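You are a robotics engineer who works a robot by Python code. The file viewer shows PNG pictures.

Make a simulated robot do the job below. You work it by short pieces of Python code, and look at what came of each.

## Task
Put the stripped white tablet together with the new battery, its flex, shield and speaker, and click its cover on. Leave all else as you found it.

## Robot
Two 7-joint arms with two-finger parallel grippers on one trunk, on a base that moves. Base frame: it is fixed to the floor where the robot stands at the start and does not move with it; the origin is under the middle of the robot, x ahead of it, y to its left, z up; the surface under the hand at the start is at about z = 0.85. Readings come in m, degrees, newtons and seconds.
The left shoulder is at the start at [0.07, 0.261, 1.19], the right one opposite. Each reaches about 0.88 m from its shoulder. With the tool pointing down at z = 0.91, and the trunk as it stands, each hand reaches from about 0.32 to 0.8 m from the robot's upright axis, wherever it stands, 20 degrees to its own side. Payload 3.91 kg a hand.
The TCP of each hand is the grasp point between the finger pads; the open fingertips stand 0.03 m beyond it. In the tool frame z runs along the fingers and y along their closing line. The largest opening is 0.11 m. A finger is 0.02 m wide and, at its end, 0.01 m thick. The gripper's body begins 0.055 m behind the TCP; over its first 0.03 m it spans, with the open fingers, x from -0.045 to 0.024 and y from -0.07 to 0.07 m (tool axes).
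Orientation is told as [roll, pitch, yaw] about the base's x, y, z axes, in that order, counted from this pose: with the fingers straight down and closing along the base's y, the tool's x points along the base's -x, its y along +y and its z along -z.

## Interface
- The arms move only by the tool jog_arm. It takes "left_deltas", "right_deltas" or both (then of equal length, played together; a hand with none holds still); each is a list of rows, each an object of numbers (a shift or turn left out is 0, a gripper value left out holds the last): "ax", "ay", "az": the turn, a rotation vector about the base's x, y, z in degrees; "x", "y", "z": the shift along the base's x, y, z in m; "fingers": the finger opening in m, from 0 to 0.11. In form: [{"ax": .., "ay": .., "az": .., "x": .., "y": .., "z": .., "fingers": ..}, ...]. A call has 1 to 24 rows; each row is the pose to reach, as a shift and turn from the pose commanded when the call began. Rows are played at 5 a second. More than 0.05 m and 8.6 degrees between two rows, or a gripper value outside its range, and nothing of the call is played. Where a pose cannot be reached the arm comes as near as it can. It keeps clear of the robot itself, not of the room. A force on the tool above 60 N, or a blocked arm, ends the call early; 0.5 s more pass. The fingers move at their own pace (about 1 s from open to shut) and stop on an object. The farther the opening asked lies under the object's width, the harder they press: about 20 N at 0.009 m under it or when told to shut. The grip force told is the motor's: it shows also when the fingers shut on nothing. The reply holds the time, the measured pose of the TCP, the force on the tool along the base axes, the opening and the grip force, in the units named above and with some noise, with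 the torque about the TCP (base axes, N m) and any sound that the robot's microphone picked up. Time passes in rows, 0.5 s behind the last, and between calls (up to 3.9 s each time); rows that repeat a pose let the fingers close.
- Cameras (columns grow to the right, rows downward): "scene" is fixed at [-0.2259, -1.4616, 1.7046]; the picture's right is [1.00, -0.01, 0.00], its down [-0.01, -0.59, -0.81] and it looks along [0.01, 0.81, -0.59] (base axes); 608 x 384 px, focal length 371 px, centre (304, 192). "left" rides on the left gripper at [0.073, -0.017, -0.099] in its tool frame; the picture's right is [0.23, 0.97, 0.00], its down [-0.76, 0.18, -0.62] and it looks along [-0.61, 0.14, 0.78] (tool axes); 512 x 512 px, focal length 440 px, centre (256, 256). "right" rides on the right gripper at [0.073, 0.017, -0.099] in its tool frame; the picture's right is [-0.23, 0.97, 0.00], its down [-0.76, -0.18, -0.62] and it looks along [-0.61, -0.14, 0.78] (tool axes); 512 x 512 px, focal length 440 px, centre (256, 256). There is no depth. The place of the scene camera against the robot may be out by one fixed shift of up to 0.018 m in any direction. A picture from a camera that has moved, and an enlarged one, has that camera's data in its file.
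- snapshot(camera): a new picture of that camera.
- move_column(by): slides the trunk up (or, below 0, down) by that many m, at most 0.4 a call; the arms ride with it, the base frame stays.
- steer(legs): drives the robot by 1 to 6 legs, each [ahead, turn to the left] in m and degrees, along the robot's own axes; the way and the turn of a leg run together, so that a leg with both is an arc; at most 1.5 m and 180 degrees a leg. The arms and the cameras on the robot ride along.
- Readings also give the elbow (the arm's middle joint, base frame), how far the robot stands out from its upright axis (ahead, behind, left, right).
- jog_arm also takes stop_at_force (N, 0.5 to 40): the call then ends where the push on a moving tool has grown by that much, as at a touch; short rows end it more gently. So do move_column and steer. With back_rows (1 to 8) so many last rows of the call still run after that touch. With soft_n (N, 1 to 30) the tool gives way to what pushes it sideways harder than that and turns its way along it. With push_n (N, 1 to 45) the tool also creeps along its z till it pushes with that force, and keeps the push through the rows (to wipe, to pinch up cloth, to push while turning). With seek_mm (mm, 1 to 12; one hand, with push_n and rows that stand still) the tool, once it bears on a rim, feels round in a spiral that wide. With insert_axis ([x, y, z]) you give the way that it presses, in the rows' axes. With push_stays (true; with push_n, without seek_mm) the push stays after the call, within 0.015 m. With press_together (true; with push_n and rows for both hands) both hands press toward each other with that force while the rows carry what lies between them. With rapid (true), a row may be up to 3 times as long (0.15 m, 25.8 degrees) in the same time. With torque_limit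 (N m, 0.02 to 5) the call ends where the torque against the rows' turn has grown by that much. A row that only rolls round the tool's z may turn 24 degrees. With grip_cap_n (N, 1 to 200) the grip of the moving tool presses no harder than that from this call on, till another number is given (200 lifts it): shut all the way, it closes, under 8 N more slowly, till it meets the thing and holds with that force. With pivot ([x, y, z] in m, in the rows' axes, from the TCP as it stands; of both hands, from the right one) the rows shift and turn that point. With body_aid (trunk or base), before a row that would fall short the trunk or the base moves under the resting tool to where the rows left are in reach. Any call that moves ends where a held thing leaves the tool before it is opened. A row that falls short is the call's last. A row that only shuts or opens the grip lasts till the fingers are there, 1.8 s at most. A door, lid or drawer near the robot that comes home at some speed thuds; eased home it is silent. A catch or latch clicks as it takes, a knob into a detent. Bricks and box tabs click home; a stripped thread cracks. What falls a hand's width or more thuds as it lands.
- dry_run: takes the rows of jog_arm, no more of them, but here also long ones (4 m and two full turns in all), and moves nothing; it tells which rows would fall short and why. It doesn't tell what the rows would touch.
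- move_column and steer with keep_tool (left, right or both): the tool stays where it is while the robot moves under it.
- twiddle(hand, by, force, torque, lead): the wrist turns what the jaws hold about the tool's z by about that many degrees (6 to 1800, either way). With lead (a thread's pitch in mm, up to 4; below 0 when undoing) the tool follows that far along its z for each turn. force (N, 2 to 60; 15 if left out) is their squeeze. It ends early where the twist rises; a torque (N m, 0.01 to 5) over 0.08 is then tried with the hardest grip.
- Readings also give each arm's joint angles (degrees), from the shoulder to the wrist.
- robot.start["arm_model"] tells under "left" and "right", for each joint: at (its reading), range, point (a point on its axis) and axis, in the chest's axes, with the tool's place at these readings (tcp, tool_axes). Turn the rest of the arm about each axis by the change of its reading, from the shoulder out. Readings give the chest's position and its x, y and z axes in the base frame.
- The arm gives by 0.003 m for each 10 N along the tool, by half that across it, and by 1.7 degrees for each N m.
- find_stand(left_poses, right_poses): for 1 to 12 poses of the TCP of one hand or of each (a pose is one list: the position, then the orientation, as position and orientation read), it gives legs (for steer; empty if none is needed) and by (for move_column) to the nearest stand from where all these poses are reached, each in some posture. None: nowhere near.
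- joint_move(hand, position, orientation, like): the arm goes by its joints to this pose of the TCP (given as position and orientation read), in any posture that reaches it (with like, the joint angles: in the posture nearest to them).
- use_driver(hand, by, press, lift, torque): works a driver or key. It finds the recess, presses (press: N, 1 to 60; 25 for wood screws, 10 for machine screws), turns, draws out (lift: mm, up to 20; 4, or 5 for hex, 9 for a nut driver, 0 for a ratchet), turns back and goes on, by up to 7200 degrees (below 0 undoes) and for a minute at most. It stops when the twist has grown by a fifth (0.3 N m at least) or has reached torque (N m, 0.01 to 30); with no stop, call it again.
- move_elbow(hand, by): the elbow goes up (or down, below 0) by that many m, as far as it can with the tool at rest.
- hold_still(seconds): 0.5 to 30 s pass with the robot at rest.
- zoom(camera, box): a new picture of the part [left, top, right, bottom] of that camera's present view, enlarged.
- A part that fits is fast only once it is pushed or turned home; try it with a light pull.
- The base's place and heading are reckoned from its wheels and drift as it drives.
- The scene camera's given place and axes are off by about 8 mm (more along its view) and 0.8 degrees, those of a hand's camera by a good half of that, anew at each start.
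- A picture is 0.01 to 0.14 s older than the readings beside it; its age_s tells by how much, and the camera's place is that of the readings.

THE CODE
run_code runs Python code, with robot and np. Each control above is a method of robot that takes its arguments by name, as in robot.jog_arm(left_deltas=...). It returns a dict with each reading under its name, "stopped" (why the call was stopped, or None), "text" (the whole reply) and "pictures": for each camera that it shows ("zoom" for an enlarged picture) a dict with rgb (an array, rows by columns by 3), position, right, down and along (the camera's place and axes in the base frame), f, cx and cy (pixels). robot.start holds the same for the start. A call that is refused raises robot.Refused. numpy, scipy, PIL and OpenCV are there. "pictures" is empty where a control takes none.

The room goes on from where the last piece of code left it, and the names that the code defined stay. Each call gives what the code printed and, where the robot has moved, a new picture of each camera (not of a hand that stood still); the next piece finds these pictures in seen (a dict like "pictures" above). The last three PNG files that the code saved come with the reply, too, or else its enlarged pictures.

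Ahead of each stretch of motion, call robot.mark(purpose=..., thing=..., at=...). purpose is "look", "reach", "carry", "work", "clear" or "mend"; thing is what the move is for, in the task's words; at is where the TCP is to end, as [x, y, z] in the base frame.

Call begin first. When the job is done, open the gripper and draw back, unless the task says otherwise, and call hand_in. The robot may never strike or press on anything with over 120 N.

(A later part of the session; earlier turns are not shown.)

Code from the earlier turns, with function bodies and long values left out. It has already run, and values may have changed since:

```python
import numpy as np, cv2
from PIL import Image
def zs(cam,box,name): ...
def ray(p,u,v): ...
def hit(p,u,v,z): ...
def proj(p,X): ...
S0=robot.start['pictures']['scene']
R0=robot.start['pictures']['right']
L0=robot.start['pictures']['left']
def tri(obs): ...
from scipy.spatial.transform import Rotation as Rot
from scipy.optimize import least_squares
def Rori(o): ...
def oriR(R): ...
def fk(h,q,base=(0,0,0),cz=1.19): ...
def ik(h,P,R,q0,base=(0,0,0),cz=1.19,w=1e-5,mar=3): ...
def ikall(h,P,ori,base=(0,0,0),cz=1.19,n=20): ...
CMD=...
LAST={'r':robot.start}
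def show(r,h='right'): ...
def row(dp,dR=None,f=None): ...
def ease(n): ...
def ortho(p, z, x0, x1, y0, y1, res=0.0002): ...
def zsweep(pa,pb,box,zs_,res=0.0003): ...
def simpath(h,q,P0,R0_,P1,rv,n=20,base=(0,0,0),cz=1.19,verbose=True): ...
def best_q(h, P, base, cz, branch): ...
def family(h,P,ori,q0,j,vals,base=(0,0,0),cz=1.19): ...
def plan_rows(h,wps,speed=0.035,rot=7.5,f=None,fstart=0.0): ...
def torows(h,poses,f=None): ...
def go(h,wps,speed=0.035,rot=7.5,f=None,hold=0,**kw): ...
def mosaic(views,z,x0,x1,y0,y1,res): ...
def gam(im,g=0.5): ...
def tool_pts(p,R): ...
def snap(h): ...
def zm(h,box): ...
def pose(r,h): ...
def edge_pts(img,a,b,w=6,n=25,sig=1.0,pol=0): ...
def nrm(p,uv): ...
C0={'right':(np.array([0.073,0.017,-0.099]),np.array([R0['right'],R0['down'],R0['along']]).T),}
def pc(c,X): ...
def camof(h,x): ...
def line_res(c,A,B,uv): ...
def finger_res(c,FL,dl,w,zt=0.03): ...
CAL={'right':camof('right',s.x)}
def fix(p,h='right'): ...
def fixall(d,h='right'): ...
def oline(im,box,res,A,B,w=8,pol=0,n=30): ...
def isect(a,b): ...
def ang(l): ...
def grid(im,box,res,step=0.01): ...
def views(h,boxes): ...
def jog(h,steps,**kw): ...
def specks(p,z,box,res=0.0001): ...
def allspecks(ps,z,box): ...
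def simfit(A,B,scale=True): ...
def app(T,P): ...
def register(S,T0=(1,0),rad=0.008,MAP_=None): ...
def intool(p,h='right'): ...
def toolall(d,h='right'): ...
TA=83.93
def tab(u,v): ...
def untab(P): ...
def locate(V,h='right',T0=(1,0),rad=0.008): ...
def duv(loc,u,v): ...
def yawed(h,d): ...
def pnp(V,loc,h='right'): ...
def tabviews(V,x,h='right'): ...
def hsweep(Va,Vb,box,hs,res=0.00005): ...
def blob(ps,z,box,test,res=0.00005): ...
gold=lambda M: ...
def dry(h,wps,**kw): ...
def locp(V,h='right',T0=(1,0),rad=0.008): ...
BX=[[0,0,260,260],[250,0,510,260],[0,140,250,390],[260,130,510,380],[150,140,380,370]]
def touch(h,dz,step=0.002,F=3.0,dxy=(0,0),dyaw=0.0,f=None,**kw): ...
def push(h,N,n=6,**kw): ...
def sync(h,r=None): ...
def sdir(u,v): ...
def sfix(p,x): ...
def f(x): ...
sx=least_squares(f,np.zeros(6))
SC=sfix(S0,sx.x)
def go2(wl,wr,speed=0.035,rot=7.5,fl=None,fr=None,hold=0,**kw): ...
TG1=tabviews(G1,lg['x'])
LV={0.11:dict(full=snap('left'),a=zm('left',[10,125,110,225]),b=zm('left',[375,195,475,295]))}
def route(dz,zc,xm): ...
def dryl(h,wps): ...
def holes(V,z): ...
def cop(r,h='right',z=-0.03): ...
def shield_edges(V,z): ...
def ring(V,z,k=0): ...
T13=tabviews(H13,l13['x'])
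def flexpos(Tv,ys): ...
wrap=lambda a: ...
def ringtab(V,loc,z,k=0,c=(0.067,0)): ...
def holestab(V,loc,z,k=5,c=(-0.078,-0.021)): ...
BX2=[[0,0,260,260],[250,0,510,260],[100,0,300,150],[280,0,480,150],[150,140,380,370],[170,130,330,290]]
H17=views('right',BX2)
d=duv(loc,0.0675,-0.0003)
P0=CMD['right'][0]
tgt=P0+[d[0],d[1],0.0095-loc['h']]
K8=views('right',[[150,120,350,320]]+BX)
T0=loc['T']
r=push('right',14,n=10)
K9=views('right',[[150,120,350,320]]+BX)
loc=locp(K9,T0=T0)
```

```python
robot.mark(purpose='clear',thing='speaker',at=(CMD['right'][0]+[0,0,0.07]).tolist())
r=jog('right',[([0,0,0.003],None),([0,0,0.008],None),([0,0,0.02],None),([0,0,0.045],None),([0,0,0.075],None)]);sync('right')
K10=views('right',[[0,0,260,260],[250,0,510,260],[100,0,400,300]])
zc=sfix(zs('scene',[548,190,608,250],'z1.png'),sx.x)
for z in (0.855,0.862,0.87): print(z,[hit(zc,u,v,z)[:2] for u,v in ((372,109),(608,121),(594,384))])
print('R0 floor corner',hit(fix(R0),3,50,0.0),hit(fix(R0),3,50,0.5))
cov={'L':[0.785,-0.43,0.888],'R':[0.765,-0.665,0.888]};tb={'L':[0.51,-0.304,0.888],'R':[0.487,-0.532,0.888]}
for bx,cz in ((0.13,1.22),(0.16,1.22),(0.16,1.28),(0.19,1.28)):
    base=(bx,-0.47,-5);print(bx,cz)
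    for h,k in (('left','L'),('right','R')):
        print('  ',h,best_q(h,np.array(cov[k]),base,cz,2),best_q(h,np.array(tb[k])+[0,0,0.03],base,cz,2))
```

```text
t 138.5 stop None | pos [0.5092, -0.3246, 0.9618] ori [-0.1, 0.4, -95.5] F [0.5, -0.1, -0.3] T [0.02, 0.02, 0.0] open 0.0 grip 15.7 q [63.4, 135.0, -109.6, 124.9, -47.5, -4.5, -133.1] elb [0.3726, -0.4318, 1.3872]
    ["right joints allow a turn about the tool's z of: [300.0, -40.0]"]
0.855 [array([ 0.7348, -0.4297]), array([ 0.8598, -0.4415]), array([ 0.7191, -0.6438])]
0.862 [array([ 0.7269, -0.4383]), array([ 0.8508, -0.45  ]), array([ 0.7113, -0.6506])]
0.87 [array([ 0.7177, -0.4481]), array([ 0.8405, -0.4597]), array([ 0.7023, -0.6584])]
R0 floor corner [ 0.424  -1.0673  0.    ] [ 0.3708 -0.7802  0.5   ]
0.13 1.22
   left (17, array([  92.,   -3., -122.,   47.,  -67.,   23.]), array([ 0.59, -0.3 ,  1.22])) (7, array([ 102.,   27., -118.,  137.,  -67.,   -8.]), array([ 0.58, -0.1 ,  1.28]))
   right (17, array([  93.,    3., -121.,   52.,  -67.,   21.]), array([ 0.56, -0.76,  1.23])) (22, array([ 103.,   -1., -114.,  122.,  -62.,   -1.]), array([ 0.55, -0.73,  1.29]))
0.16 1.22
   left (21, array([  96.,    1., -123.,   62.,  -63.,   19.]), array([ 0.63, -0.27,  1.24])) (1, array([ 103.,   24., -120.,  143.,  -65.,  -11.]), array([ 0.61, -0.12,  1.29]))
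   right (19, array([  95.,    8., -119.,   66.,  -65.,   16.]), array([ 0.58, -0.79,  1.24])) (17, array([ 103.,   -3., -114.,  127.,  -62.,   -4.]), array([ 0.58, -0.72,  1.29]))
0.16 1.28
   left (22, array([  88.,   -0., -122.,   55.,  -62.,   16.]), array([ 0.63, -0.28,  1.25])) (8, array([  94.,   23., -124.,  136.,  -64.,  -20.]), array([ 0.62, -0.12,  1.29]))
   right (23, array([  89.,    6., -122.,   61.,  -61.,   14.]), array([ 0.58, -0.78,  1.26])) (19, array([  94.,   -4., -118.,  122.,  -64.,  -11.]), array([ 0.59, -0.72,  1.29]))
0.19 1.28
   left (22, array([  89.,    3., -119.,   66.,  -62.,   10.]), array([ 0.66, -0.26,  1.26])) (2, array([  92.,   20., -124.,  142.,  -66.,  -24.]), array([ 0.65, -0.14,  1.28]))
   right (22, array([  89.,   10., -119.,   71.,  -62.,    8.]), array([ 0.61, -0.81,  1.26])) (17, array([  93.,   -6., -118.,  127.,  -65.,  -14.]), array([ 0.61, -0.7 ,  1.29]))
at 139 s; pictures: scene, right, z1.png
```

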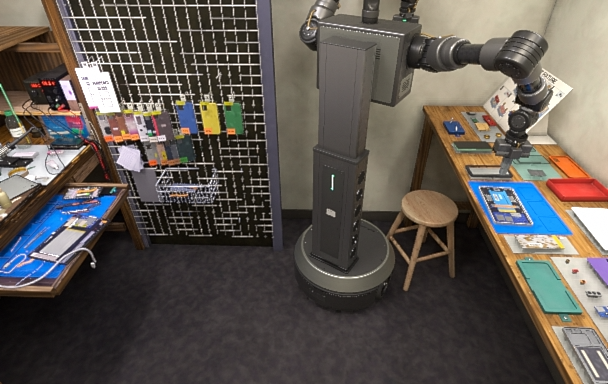

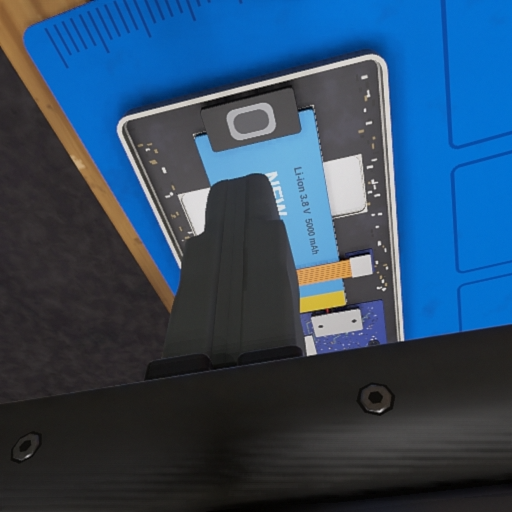

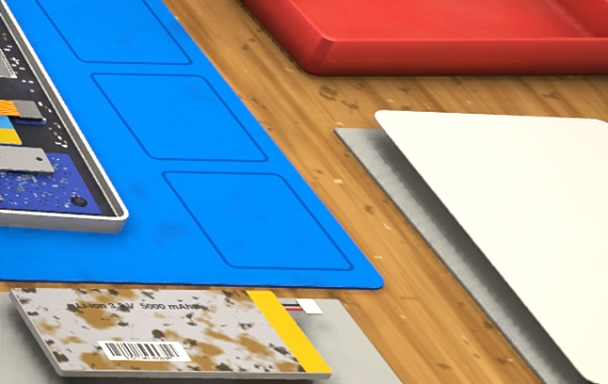

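```python
P0,Rr=CMD['right']
def rz(a): return Rot.from_euler('z',a,degrees=True).as_matrix()
def rel2now(P,yaw,base):
    # a pose at a future stand, expressed at the present stand
    hd=LAST['r']['robot x, y, heading'];R=rz(hd[2]-base[2])
    return R@(np.array(P)-[base[0],base[1],0])+[hd[0],hd[1],0],Rori([0,0,yaw+hd[2]-base[2]])
base=(0.14,-0.45,-5)
w=[(rz(a)@P0,rz(a)@Rr) for a in np.arange(6,67,6)]
w+=[rel2now([0.66,-0.68,0.97],180,base),rel2now([0.75,-0.68,0.95],86,base),rel2now([0.765,-0.665,0.885],86,base),rel2now([0.765,-0.665,0.92],86,base),rel2now([0.487,-0.532,0.92],84,base),rel2now([0.487,-0.532,0.885],84,base)]
dryl('right',w)
wl=[rel2now([0.55,-0.42,1.15],90,base),rel2now([0.65,-0.38,1.05],180,base),rel2now([0.77,-0.41,0.95],266,base),rel2now([0.785,-0.43,0.885],266,base),rel2now([0.785,-0.43,0.92],266,base),rel2now([0.51,-0.304,0.92],264,base),rel2now([0.51,-0.304,0.885],264,base)]
CMD['left']=[np.array(LAST['r']['left_position']),Rori([0,0,LAST['r']['left_orientation'][2]])]
rows=torows('left',wl);print([round(x['az']) for x in rows])
for x in rows:
    if x['az']<0: x['az']+=360
print(robot.dry_run(left_deltas=rows)['text'])
```

```text
right hand would fall short: row 16, 17 (row 16: the arm would meet the other arm; short by 0.088 m and 0.0 degrees; another posture of the arm reaches the last pose; with body_aid the robot looks for a place from which the rows are in reach)
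[82, 172, -102, -102, -102, -104, -104]
every row is in reach
at 139 s; pictures: scene
```

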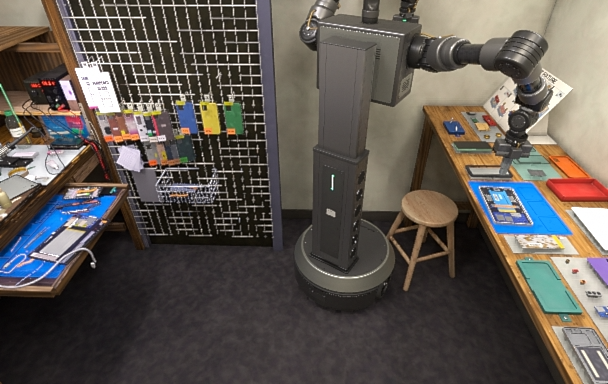

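```python
robot.mark(purpose='reach',thing='cover',at=[0.77,-0.665,0.885])
r=robot.steer(legs=[[0,-58]],keep_tool='right');LAST['r']=r;show(r);show(r,'left');print(r['robot x, y, heading'],r['stands out'])
```

```text
t 143.3 stop None | pos [0.5094, -0.325, 0.9601] ori [-0.4, 0.5, -95.8] F [-0.4, 0.7, -0.4] T [0.0, 0.02, 0.02] open 0.0 grip 15.7 q [60.5, 90.2, -74.4, 123.9, -78.1, -7.3, -113.3] elb [0.3846, -0.5185, 1.2784]
    ['cut short: leg 1']
t 143.3 stop None | pos [0.3473, 0.1601, 1.2399] ori [0.4, -0.1, 40.1] F [-0.3, 0.0, 0.3] T [0.02, -0.01, 0.02] open 0.1099 grip 0.0 q [141.9, -2.0, -108.4, 109.2, -51.5, 42.3, -140.4] elb [0.1724, 0.3395, 1.5755]
    ['cut short: leg 1']
[-0.0004, 0.0045, 27.9] [0.434, 0.284, 0.323, 0.708]
at 143 s; pictures: scene, left
```

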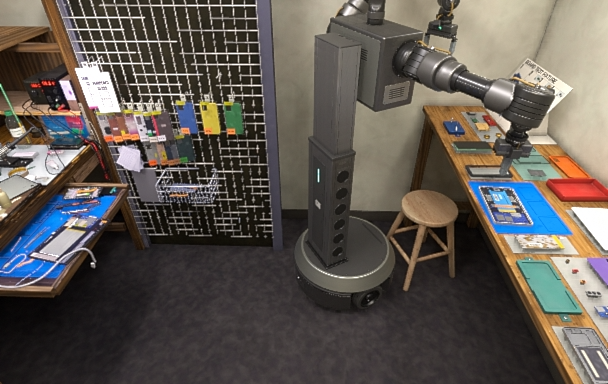

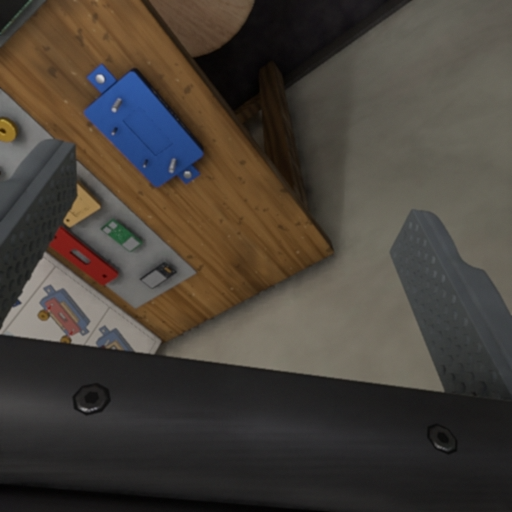

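```python
for h in CMD: CMD[h]=[np.array(r[h+'_position']),Rori([0,0,r[h+'_orientation'][2]])]
Pf=rz(27.9)@np.array([0.47,-0.27,0.985]);yf=27.9+100
wps=[(0.5*(CMD['right'][0]+Pf)+[0.02,0,0],Rori([0,0,196])),(Pf,Rori([0,0,yf]))]
w=plan_rows('right',wps);print(len(w),Pf)
dryl('right',w+[rel2now([0.765,-0.665,0.885],86,base)])
```

```text
19 [ 0.5417 -0.0187  0.985 ]
every row is in reach
at 143 s; pictures: scene
```

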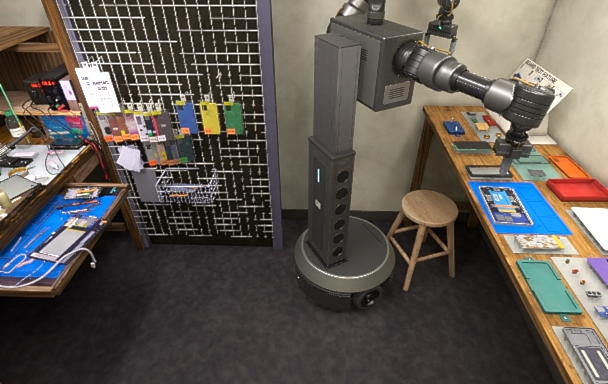

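```python
r=go('right',wps,f=0.06)
if r['right_joint angles'][0]>60 and r['right_joint angles'][1]<70:
    hd=r['robot x, y, heading'][2]
    r=robot.steer(legs=[[0,-90-hd],[0.30,0],[0.2225,85]]);LAST['r']=r;show(r);show(r,'left');print(r['robot x, y, heading'],r['stands out'])
    for h in CMD: CMD[h]=[np.array(r[h+'_position']),Rori([0,0,r[h+'_orientation'][2]])]
```

```text
t 147.6 stop None | pos [0.5415, -0.0187, 0.9868] ori [0.1, 0.4, 127.8] F [-0.1, -0.1, -0.1] T [-0.02, 0.0, 0.02] open 0.0603 grip 0.1 q [101.1, 38.0, -114.6, 115.0, -70.7, 0.5, 65.0] elb [0.5586, -0.2368, 1.335]
    ["right joints allow a turn about the tool's z of: [100.0, -240.0]"]
t 155.4 stop stopped in leg 1: the robot was blocked (the scanner: something stands in the base's way); the commanded pose is now the measured one | pos [0.1343, -0.5242, 0.988] ori [-0.3, 0.1, 54.1] F [-0.7, 0.1, 0.7] T [0.0, -0.01, -0.03] open 0.0603 grip 0.0 q [100.9, 38.4, -114.4, 115.2, -70.5, 0.2, 65.3] elb [-0.0714, -0.6011, 1.3312]
    ['stops so far: 1', "stopped in leg 1: the robot was blocked (the scanner: something stands in the base's way); the commanded pose is now the measured one"]
t 155.4 stop stopped in leg 1: the robot was blocked (the scanner: something stands in the base's way); the commanded pose is now the measured one | pos [0.2502, -0.2863, 1.2407] ori [0.5, -0.1, -33.5] F [-0.5, 0.6, 0.3] T [-0.01, 0.0, -0.01] open 0.1099 grip 0.0 q [142.0, -2.0, -108.4, 109.1, -51.6, 42.4, -140.5] elb [0.3749, -0.0678, 1.5737]
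    ['stops so far: 1', "stopped in leg 1: the robot was blocked (the scanner: something stands in the base's way); the commanded pose is now the measured one"]
[-0.0023, 0.0019, -45.6] [0.529, 0.284, 0.323, 0.549]
at 155 s; pictures: scene, right, left
```

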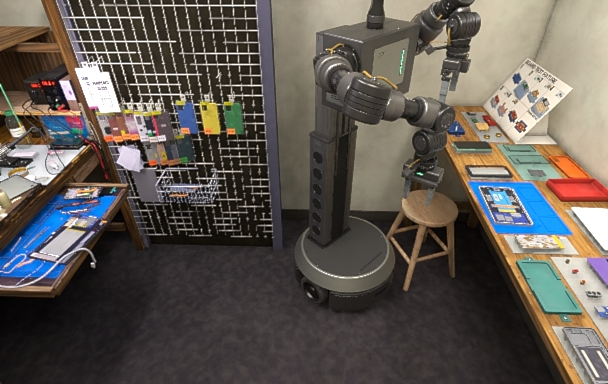

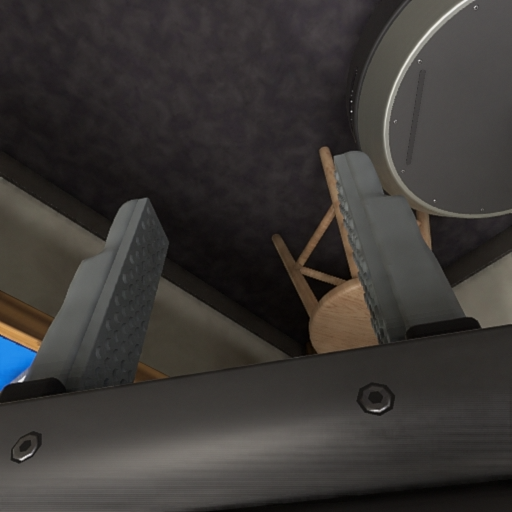

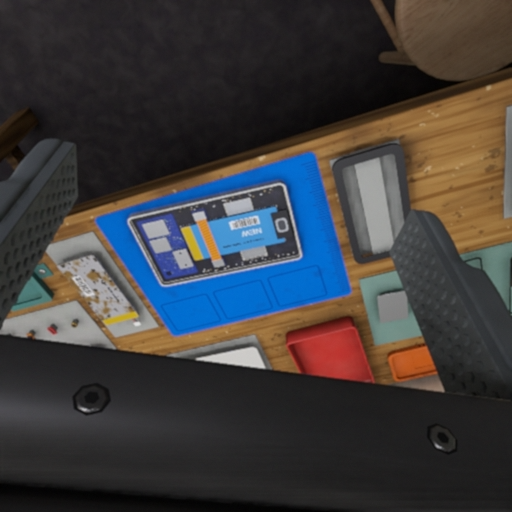

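```python
sn=snap('scene');A=S0['rgb'][185:300,375:470].astype(int);B=sn['rgb'][185:300,375:470].astype(int)
im=np.stack([A.mean(2),B.mean(2),B.mean(2)],-1).astype(np.uint8);Image.fromarray(im).resize((760,920),Image.BICUBIC).save('z0.png')
pr=fix(zm('right',[260,60,512,312]));Image.fromarray(gam(pr['rgb'],0.6)).save('z1.png')
a=zs('scene',[285,195,465,315],'z2.png')
p=fix(snap('right'));print('f1',hit(p,324,150,0.0),'f2',hit(p,276,237,0.0))
pl=snap('left');print(hit(pl,382,58,0.0))
```

```text
f1 [ 0.3438 -0.1087  0.    ] f2 [ 0.6375 -0.0157  0.    ]
[ 0.6379 -0.0305  0.    ]
at 155 s; pictures: z0.png, z1.png, z2.png
```

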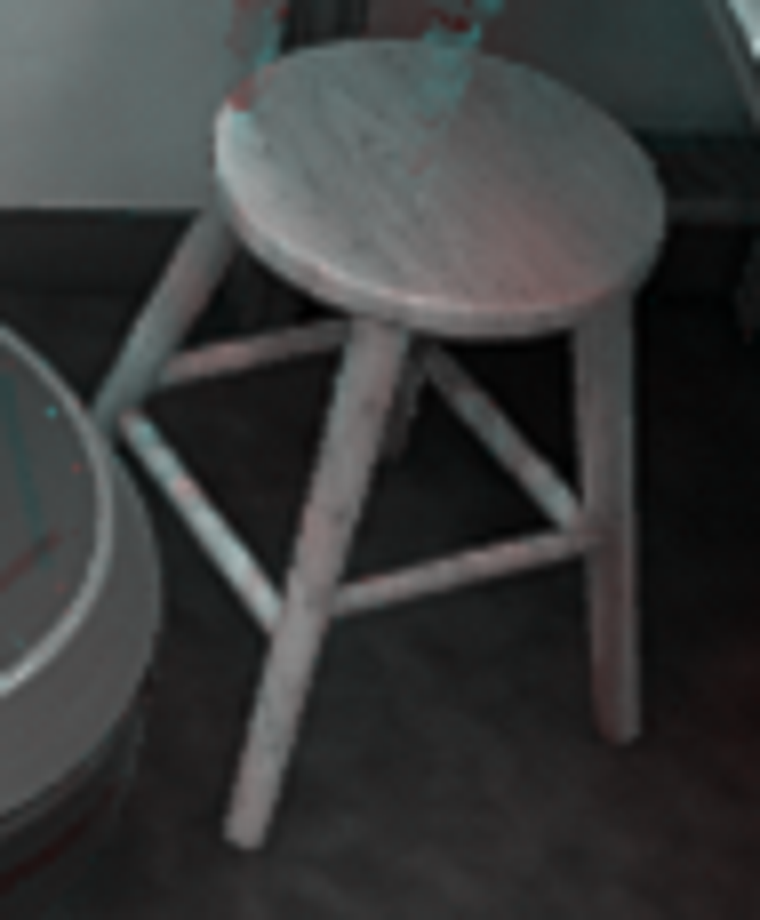

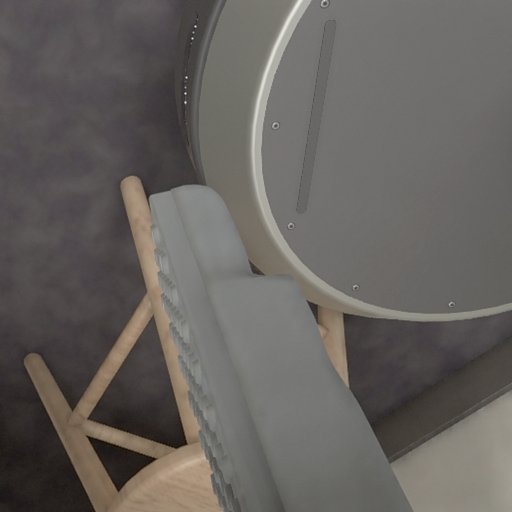

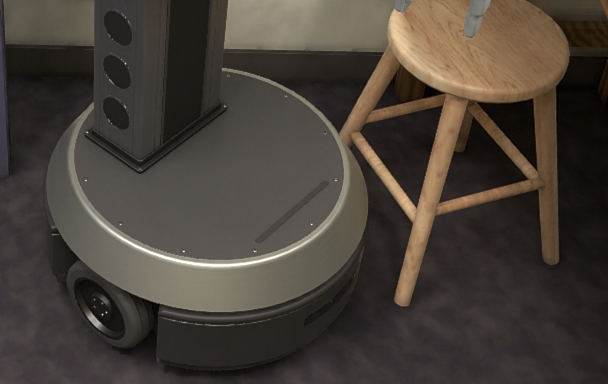

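```python
robot.mark(purpose='mend',thing='cover',at=[0.07,-0.46,0.988])
r=robot.steer(legs=[[-0.09,0]]);LAST['r']=r;show(r);print(r['robot x, y, heading'])
if not r['stopped']:
    robot.mark(purpose='reach',thing='cover',at=[0.77,-0.665,0.885])
    hd=r['robot x, y, heading'][2]
    r=robot.steer(legs=[[0,-80-hd],[0.385,0],[0.209,75]]);LAST['r']=r;show(r);show(r,'left');print(r['robot x, y, heading'],r['stands out'])
for h in CMD: CMD[h]=[np.array(r[h+'_position']),Rori([0,0,r[h+'_orientation'][2]])]
```

```text
t 157.2 stop None | pos [0.0732, -0.4636, 0.9859] ori [-0.1, -0.1, 53.9] F [0.3, -0.3, 0.2] T [0.06, 0.03, 0.0] open 0.0603 grip 0.0 q [100.9, 38.4, -114.4, 115.2, -70.5, 0.2, 65.3] elb [-0.135, -0.5403, 1.328]
    ['stops so far: 1']
[-0.0625, 0.0641, -46.3]
t 164.9 stop None | pos [0.5828, -0.7548, 0.9868] ori [-0.2, 0.1, 94.4] F [-0.6, -0.5, 0.2] T [-0.01, 0.01, 0.01] open 0.0603 grip 0.1 q [100.9, 38.4, -114.3, 115.1, -70.6, 0.2, 65.2] elb [0.474, -0.9482, 1.3312]
    ['stops so far: 1']
t 164.9 stop None | pos [0.5183, -0.4984, 1.2389] ori [0.5, 0.0, 6.7] F [-0.1, -0.5, 0.7] T [0.02, 0.03, 0.02] open 0.1099 grip 0.1 q [141.9, -1.9, -108.4, 109.2, -51.7, 42.3, -140.5] elb [0.469, -0.2539, 1.5763]
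    ['stops so far: 1']
[0.1433, -0.4395, -5.5] [0.529, 0.284, 0.323, 0.549]
at 165 s; pictures: scene, right, left
```

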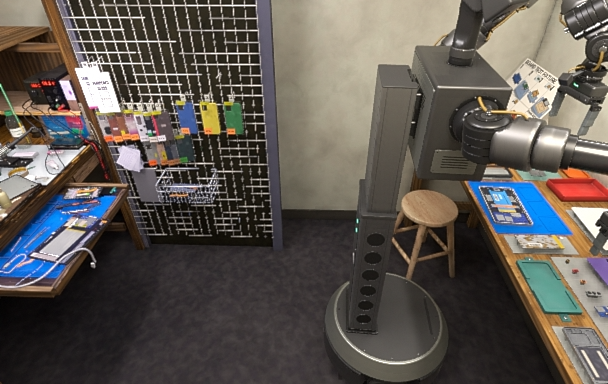

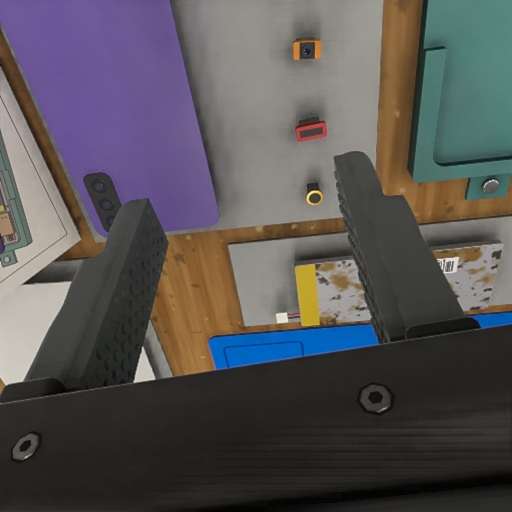

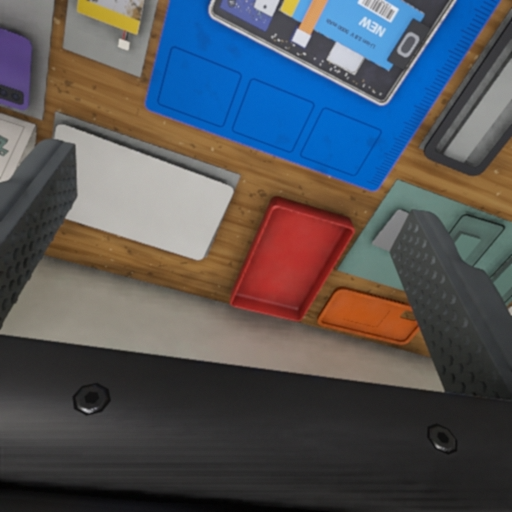

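```python
LV['b']=dict(full=snap('left'),a=zm('left',[10,125,110,225]),b=zm('left',[375,195,475,295]))
Image.fromarray(np.vstack([np.hstack([gam(LV[k]['a']['rgb']),gam(LV[k]['b']['rgb'])]) for k in (0.11,'b')])).save('z0.png')
RnL=Rori(robot.start['left_orientation']).T@np.array([L0['right'],L0['down'],L0['along']]).T;print(RnL.T)
Mir=np.diag([1,-1,1]);Rm=Mir@C0['right'][1]@np.diag([-1,1,1]);print(Rm.T)
C0['left']=(np.array([0.073,-0.017,-0.099]),Rot.from_matrix(Rm).as_matrix())
for k,side in [('a',-1),('b',1)]:
    p=LV['b'][k];print(side,[np.round(pc(C0['left'],[x,side*0.055,0.03])*p['f']+[p['cx'],p['cy']]) for x in (0.01,-0.01)])
CV1=views('left',[[40,100,250,310],[0,60,130,190],[190,0,470,140]]);CR1=views('right',[[0,150,200,400]])
Image.fromarray(CV1[0]['rgb']).save('z1.png');Image.fromarray(CR1[0]['rgb']).save('z2.png')
```

```text
[[ 0.2267  0.974  -0.0016]
 [-0.7621  0.1763 -0.623 ]
 [-0.6064  0.1424  0.7822]]
[[ 0.2287  0.9735  0.0004]
 [-0.7623  0.1793 -0.6218]
 [-0.6054  0.1419  0.7832]]
-1 [array([394.,  13.]), array([395., 303.])]
1 [array([232.,  21.]), array([105., 256.])]
at 165 s; pictures: z0.png, z1.png, z2.png
```

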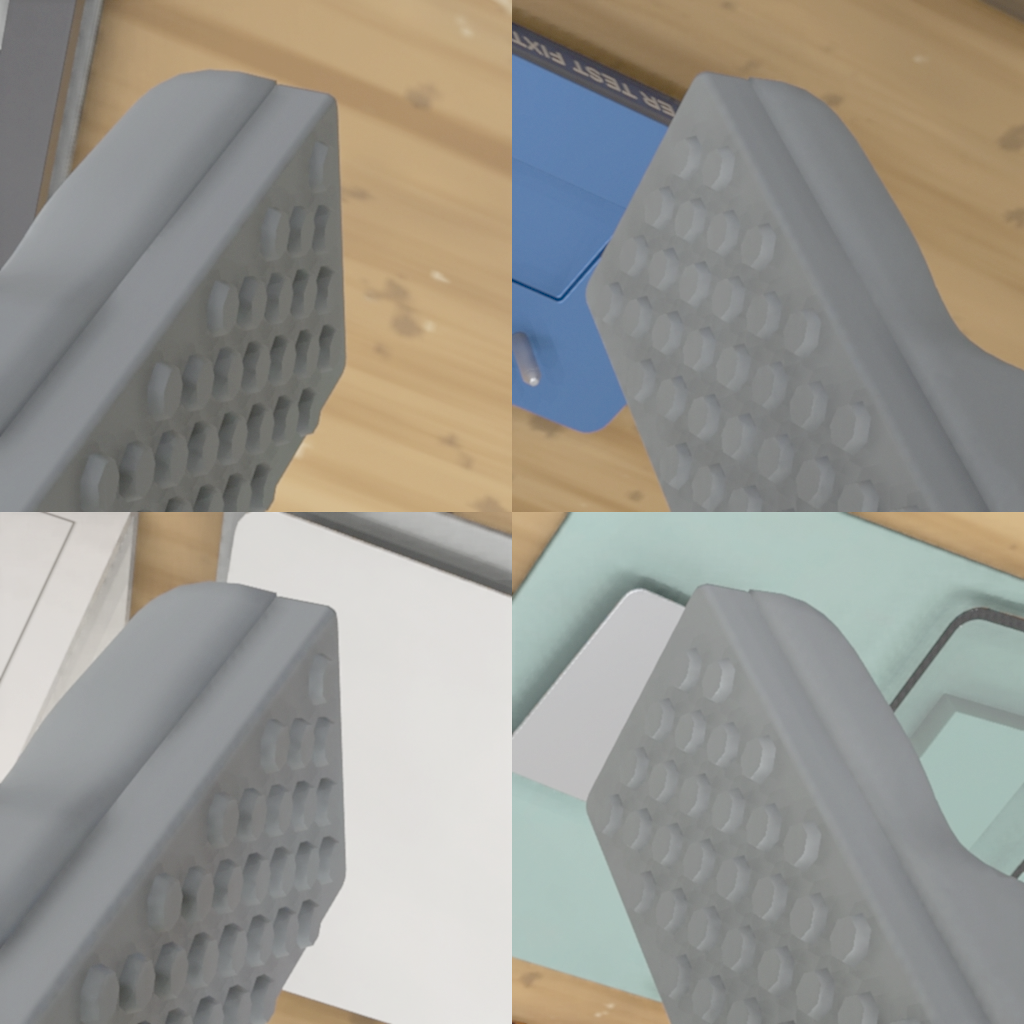

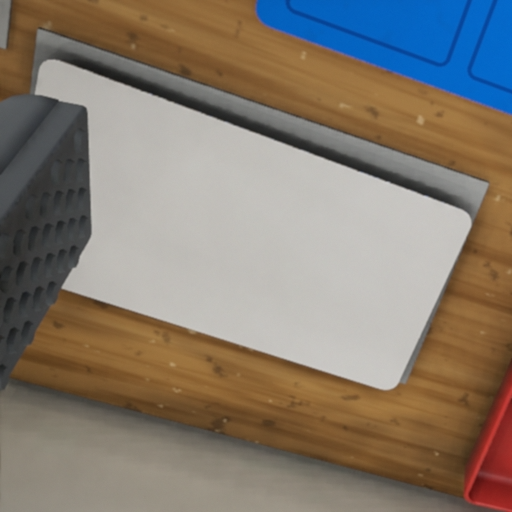

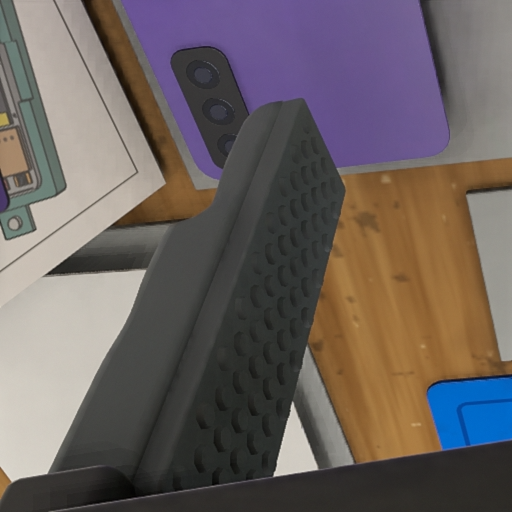

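```python
FLl=[]
for key,k,side,kind,a,b in [(0.11,'a',-1,'tip',(338,112),(346,355)),(0.11,'a',-1,'top',(284,85),(326,93)),('b','b',1,'tip',(185,88),(80,280)),('b','b',1,'far',(80,308),(150,490)),('b','b',1,'top',(200,73),(232,78))]:
    e,sd=edge_pts(LV[key][k]['rgb'],a,b,n=15);print(side,kind,e.ravel(),round(sd,2));FLl.append((0.11,side,kind,nrm(LV[key][k],e)))
def fl(x): return np.r_[finger_res(camof('left',x),FLl,0.73e-3,0.01-0.26e-3),x[:3]/4,x[3:6]/0.4]
s=least_squares(fl,np.zeros(6));print(s.x,np.sqrt(np.diag(np.linalg.inv(s.jac.T@s.jac))));print(np.round(s.fun,1));XL=s.x
CAL['left']=camof('left',s.x)
box=(0.52,0.96,-0.80,-0.28);res=0.0005
Image.fromarray(grid(mosaic(fixall(CV1,'left'),0.85,*box,res),box,res,0.04)).save('z0.png')
Image.fromarray(grid(mosaic(fixall(CR1),0.85,*box,res),box,res,0.04)).save('z1.png')
Image.fromarray(CV1[1]['rgb']).save('z2.png')
```

```text
-1 tip [338.0899 111.997  346.155  354.9949] 0.08
-1 top [284.0165  84.9126 326.03    92.8409] 0.05
1 tip [178.9461  84.8604  78.2225 279.0782] 0.09
1 far [ 77.9253 308.8293 150.2953 489.882 ] 0.08
1 top [200.2062  71.9708 231.9345  78.3272] 0.04
[ 4.2219  1.7213  0.8716 -0.5599  0.1499  0.6937] [0.6582 0.8404 0.491  0.2525 0.3139 0.1437]
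[ 0.   0.  -0.2 -0.   0.2  0.3 -0.3 -0.2  0.   0.2  1.1  0.4  0.2 -1.4
  0.4  1.7]
at 165 s; pictures: z0.png, z1.png, z2.png
```

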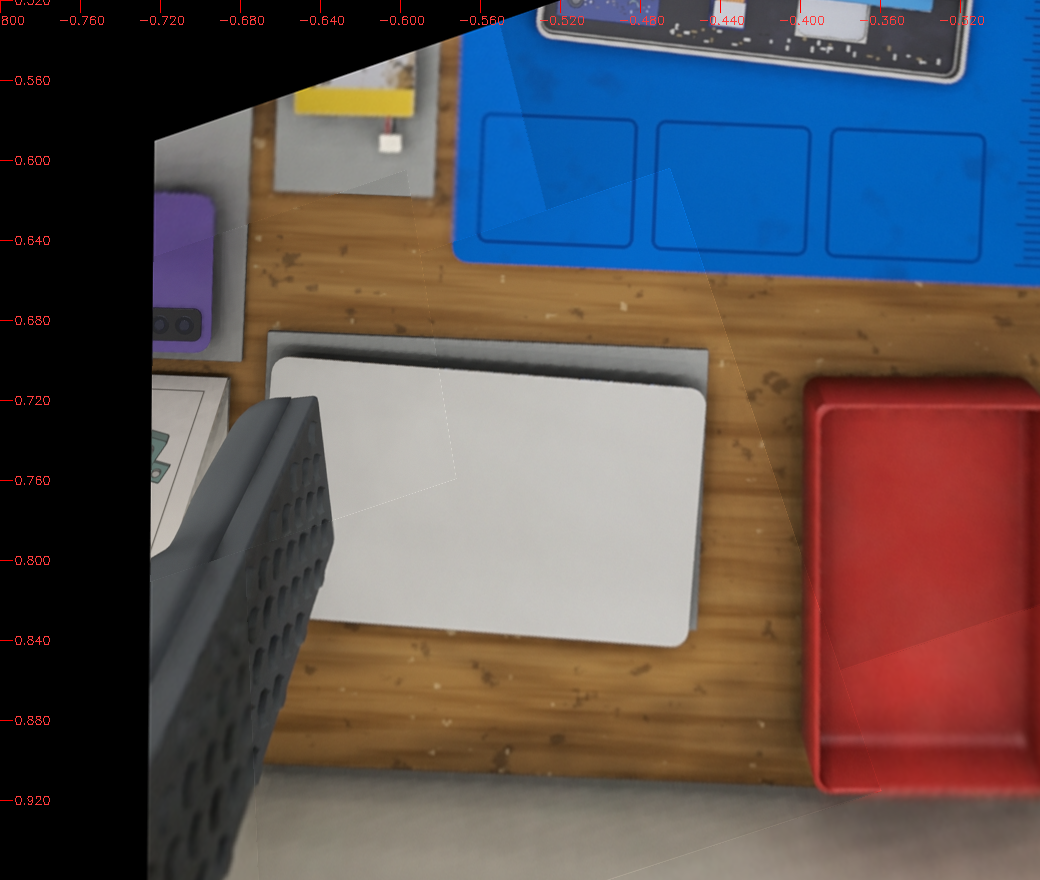

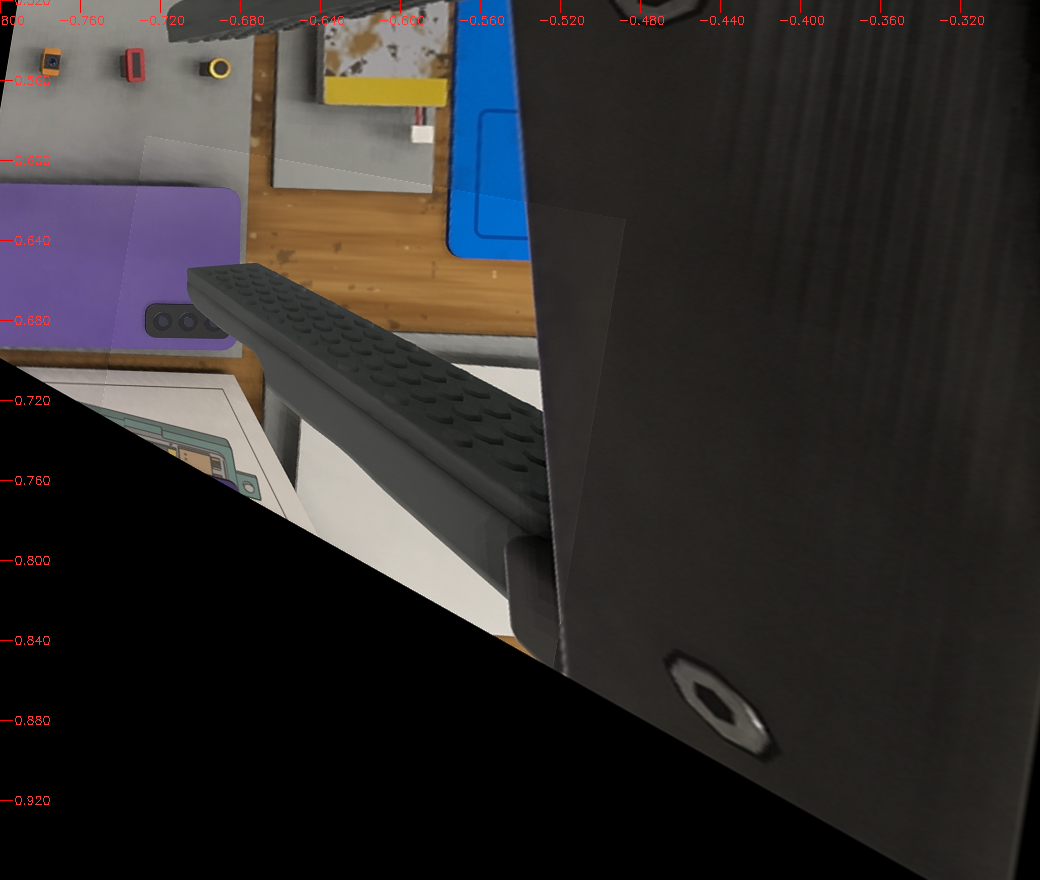

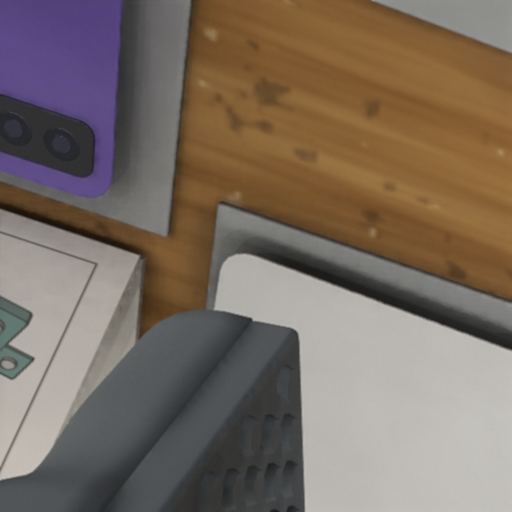

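```python
pL=fix(CV1[1],'left');pR=fix(CR1[0])
eL,sd=edge_pts(pL['rgb'],(130,275),(15,455),w=5);print(eL,sd)
eR,sd=edge_pts(pR['rgb'],(150,193),(55,265),w=6);print(eR,sd)
def plane(p,e):
    o,d1=ray(p,*e[0]);_,d2=ray(p,*e[1]);n=np.cross(d1,d2);n/=np.linalg.norm(n);return n,n@o
n1,c1=plane(pL,eL);n2,c2=plane(pR,eR)
def cardedge(z): return np.linalg.solve(np.array([n1,n2,[0,0,1]]),[c1,c2,z])
for z in (0.85,0.9,0.95,1.0,1.05,1.1): print(cardedge(z))
print('corner',tri([(pL,141,256),(pR,165,183)]))
print('old battery plug',tri([(fix(CV1['full'],'left'),124,44),(fix(CR1['full']),282,317.5)]))
a=zs('scene',[540,20,608,150],'z0.png');b=zs('scene',[545,150,608,260],'z1.png')
```

```text
[[132.1524 276.4395]
 [ 13.4369 453.9547]] 2.331959830421337
[[151.2867 194.7103]
 [ 56.0338 266.374 ]] 0.09817056540814764
[ 0.7061 -0.6839  0.85  ]
[ 0.727  -0.6892  0.9   ]
[ 0.7479 -0.6944  0.95  ]
[ 0.7688 -0.6997  1.    ]
[ 0.7897 -0.705   1.05  ]
[ 0.8106 -0.7102  1.1   ]
corner (array([ 0.7066, -0.6852,  0.8527]), [array([ 0.8, -2.2]), array([-2.1,  0.7])])
old battery plug (array([ 0.5863, -0.6029,  0.863 ]), [array([ 0.1, -0.7]), array([-0.8,  0.3])])
at 165 s; pictures: z0.png, z1.png
```

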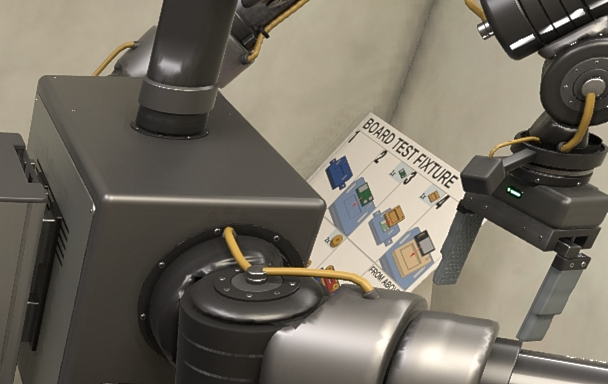

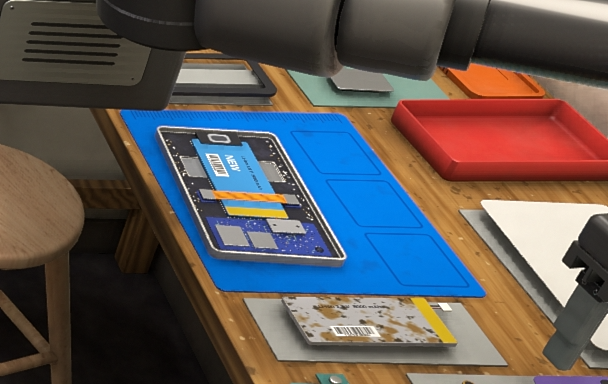

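```python
n1,c1=plane(pL,np.array([(96,263),(1,437)]));n2,c2=plane(pR,np.array([(137,173),(2,268)]))
print('border',[cardedge(z) for z in (0.86,0.95,1.05)])
n2,c2=plane(pR,eR);n1=np.array([0.038,1,0]);c1=n1@[0.7066,-0.6852,0]
print('edge',[cardedge(z) for z in (0.86,0.95,1.05)])
print('other card top', [ (lambda o,d:o+d*(0.03-o[1])/d[1])(*ray(SC,572,90))])
pc_=fix(CV1[0],'left')
for z in (0.862,0.865,0.868):
    box=(0.67,0.86,-0.68,-0.43);res=0.0002;M=mosaic([pc_],z,*box,res)
    k=(1.338-z)/0.488;s_=lambda P:(0.447+(P[0]-0.447)*k,-0.524+(P[1]+0.524)*k)
    near=oline(M,box,res,s_((0.7,-0.64)),s_((0.7125,-0.47)),w=10,pol=-1);far=oline(M,box,res,s_((0.830,-0.635)),s_((0.8425,-0.475)),w=10);lft=oline(M,box,res,s_((0.73,-0.448)),s_((0.83,-0.4555)),w=8)
    print(z,near.ravel(),far.ravel(),lft.ravel(),'ang',ang(near),ang(far),ang(lft),'width',np.cross(np.r_[far[0]-near[0],0],np.r_[(near[1]-near[0])/np.linalg.norm(near[1]-near[0]),0])[2])
# tablet outline
for z in (0.0053,):
    box=(-0.14,-0.11,-0.045,-0.02);M=mosaic(T13,z,*box,0.00005).astype(float)[...,0].mean(1);i=np.nonzero(M>0.85*M.max())[0];print('head rim',(box[0]+np.array([i.min(),i.max()])*0.00005)*1e3)
    for yb in ((-0.07,-0.057),(0.057,0.07)):
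        box=(0.05,0.07,*yb);M=mosaic(TG1,z,*box,0.00005).astype(float)[...,0].mean(0);i=np.nonzero(M>0.9*M.max())[0];print('side rim',(box[2]+np.array([i.min(),i.max()])*0.00005)*1e3)
```

```text
border [array([ 0.7091, -0.6946,  0.86  ]), array([ 0.7565, -0.7001,  0.95  ]), array([ 0.8091, -0.7062,  1.05  ])]
edge [array([ 0.7096, -0.6853,  0.86  ]), array([ 0.7615, -0.6873,  0.95  ]), array([ 0.8191, -0.6895,  1.05  ])]
other card top [array([0.8967, 0.03  , 1.1112])]
0.862 [ 0.6952 -0.6372  0.7056 -0.4713] [ 0.8205 -0.6323  0.8327 -0.4762] [ 0.7231 -0.4496  0.8206 -0.4573] ang 86.39629834642892 85.53727276568841 -4.545512301459743 width 0.12476633769912351
0.865 [ 0.6938 -0.6365  0.7032 -0.4716] [ 0.8181 -0.6316  0.8302 -0.4765] [ 0.7213 -0.4501  0.8182 -0.4578] ang 86.74221689085165 85.53924529621955 -4.542725930875198 width 0.12382683353845639
0.868 [ 0.6922 -0.6358  0.7016 -0.4719] [ 0.8158 -0.6309  0.8278 -0.4768] [ 0.7196 -0.4505  0.8159 -0.4582] ang 86.74486324426448 85.54106343454133 -4.541988681908981 width 0.12304476350964373
head rim [-126.95 -125.05]
side rim [-62.5  -60.65]
side rim [60.7  62.55]
at 165 s; pictures: none, as the robot has not moved
```

```python
CC=np.array([0.7636,-0.5581]);CA=85.5;ZC=0.8622;TH=16.0
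def frame(C,a):
    u=np.array([np.cos(np.radians(a)),np.sin(np.radians(a))]);return lambda uu,vv,z:np.r_[C+uu*u+vv*np.array([u[1],-u[0]]),z]
cv_=frame(CC,CA)
RR=Rori([0,TH,CA]);RL=Rori([0,0,CA+180])
def rpose(gap,ztip,fr=None):
    # right TCP for its inner tip edge 'gap' outside the cover's end, at height ztip
    fr=fr or cv_;t=np.radians(TH);return fr(-0.105-gap+0.03*np.sin(t)-0.01*np.cos(t),0,ztip+0.03*np.cos(t)+0.01*np.sin(t))
def lpose(gap,ztip,fr=None):
    fr=fr or cv_;return fr(0.115+gap,0,ztip+0.03)
ztab=fix(CV1[2],'left');print('tablet corner',hit(ztab,358,300,0.861))
wl=[([0.56,-0.44,1.17],Rori([0,0,90])),([0.65,-0.40,1.07],Rori([0,0,180])),(lpose(0.008,0.91),RL),(lpose(0.006,0.885),RL)]
wr=[([0.64,-0.665,0.955],Rori([0,TH,88])),(rpose(-0.006,0.89)-[0.03,0,0],RR),(rpose(-0.005,0.885),RR)]
tb_=frame(np.array([0.4945,-0.4215]),84.0)
def dry2(wl,wr):
    out={}
    for h,w in (('left',wl),('right',wr)):
        P0,R=CMD[h];poses=[]
        for P,Rw in w: R=R if Rw is None else Rw;poses.append((np.array(P,float),R))
        rows=torows(h,poses)
        if h=='left':
            for x in rows:
                if x['az']<-30: x['az']+=360
        out[h+'_deltas']=rows
    print(robot.dry_run(**out)['text'][:600])
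dry2(wl+[(lpose(0,0.858),None),(lpose(0,0.89),None),(lpose(0,0.89,tb_),None),(lpose(0,0.858,tb_),None)],[wr[0]]+wr+[(rpose(0.001,0.858),None),(rpose(0.001,0.89),None),(rpose(0.001,0.89,tb_),None),(rpose(0.001,0.858,tb_),None)])
```

```text
tablet corner [ 0.6196 -0.288   0.861 ]
every row is in reach
at 165 s; pictures: scene
```

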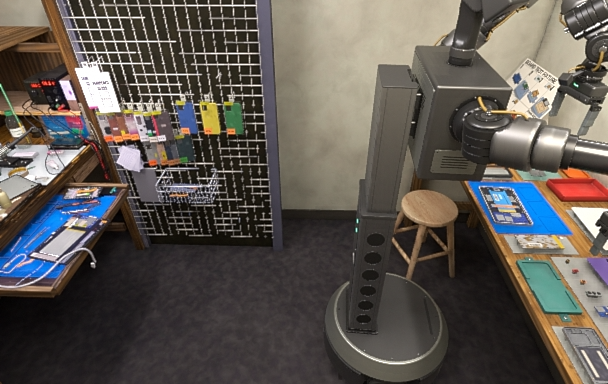

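```python
TV=views('left',[[205,0,305,100],[270,20,370,120],[340,20,440,120],[370,0,470,100]])
TB=(0.41,0.585,-0.48,-0.305)
try:
    lt=locate(TV,'left',T0=(1,-0.012-0.002j),rad=0.008);TT=lt['T'];print(app(TT,tab(-0.0219,0)),TA+lt['dth'])
except Exception as e: print('no fit',e)
robot.mark(purpose='reach',thing='cover',at=rpose(0.001,0.858).tolist())
r=go2(wl,[([0.64,-0.668,0.955],Rori([0,TH,88])),(rpose(-0.008,0.895)-[0.075,0,0],RR)],fl=0.06,fr=0.06,rot=7.6)
CL2=views('left',[[0,60,260,320],[250,100,510,360]]);CR2=views('right',[[0,60,260,320],[250,40,510,300]])
LV[0.06]=dict(a=zm('left',[70,135,170,235]),b=zm('left',[310,180,410,280]))
Image.fromarray(np.hstack([gam(LV[0.06]['a']['rgb']),gam(LV[0.06]['b']['rgb'])])).save('z0.png')
```

```text
n 29 rms 0.01 floor z 0.8558 | TCP u -94.92 v 41.74 tip over floor 354.82 yaw -76.85 tilt [ 0.5692 -0.1129]
[ 0.4856 -0.4211] 83.56349217049902
t 173.0 stop None | pos [0.7703, -0.4365, 0.916] ori [0.5, -0.2, -94.6] F [-0.4, -0.2, -0.9] T [0.0, -0.01, 0.02] open 0.0603 grip 0.1 q [87.4, -4.0, -115.8, 48.5, -68.0, 14.2, 56.9] elb [0.6044, -0.2796, 1.2541]
    ["left joints allow a turn about the tool's z of: [250.0, -130.0]", "right joints allow a turn about the tool's z of: [100.0, -250.0]", 'stops so far: 1']
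t 173.0 stop None | pos [0.6799, -0.6573, 0.9263] ori [-0.3, 16.2, 85.3] F [0.6, 0.2, 0.1] T [-0.03, 0.0, 0.0] open 0.0603 grip 0.1 q [95.6, 3.8, -126.0, 79.6, -71.4, 7.0, 74.0] elb [0.5614, -0.7441, 1.3053]
    ["left joints allow a turn about the tool's z of: [250.0, -130.0]", "right joints allow a turn about the tool's z of: [100.0, -250.0]", 'stops so far: 1']
[0.683, 0.284, 0.323, 0.337]
at 173 s; pictures: scene, right, left, z0.png
```

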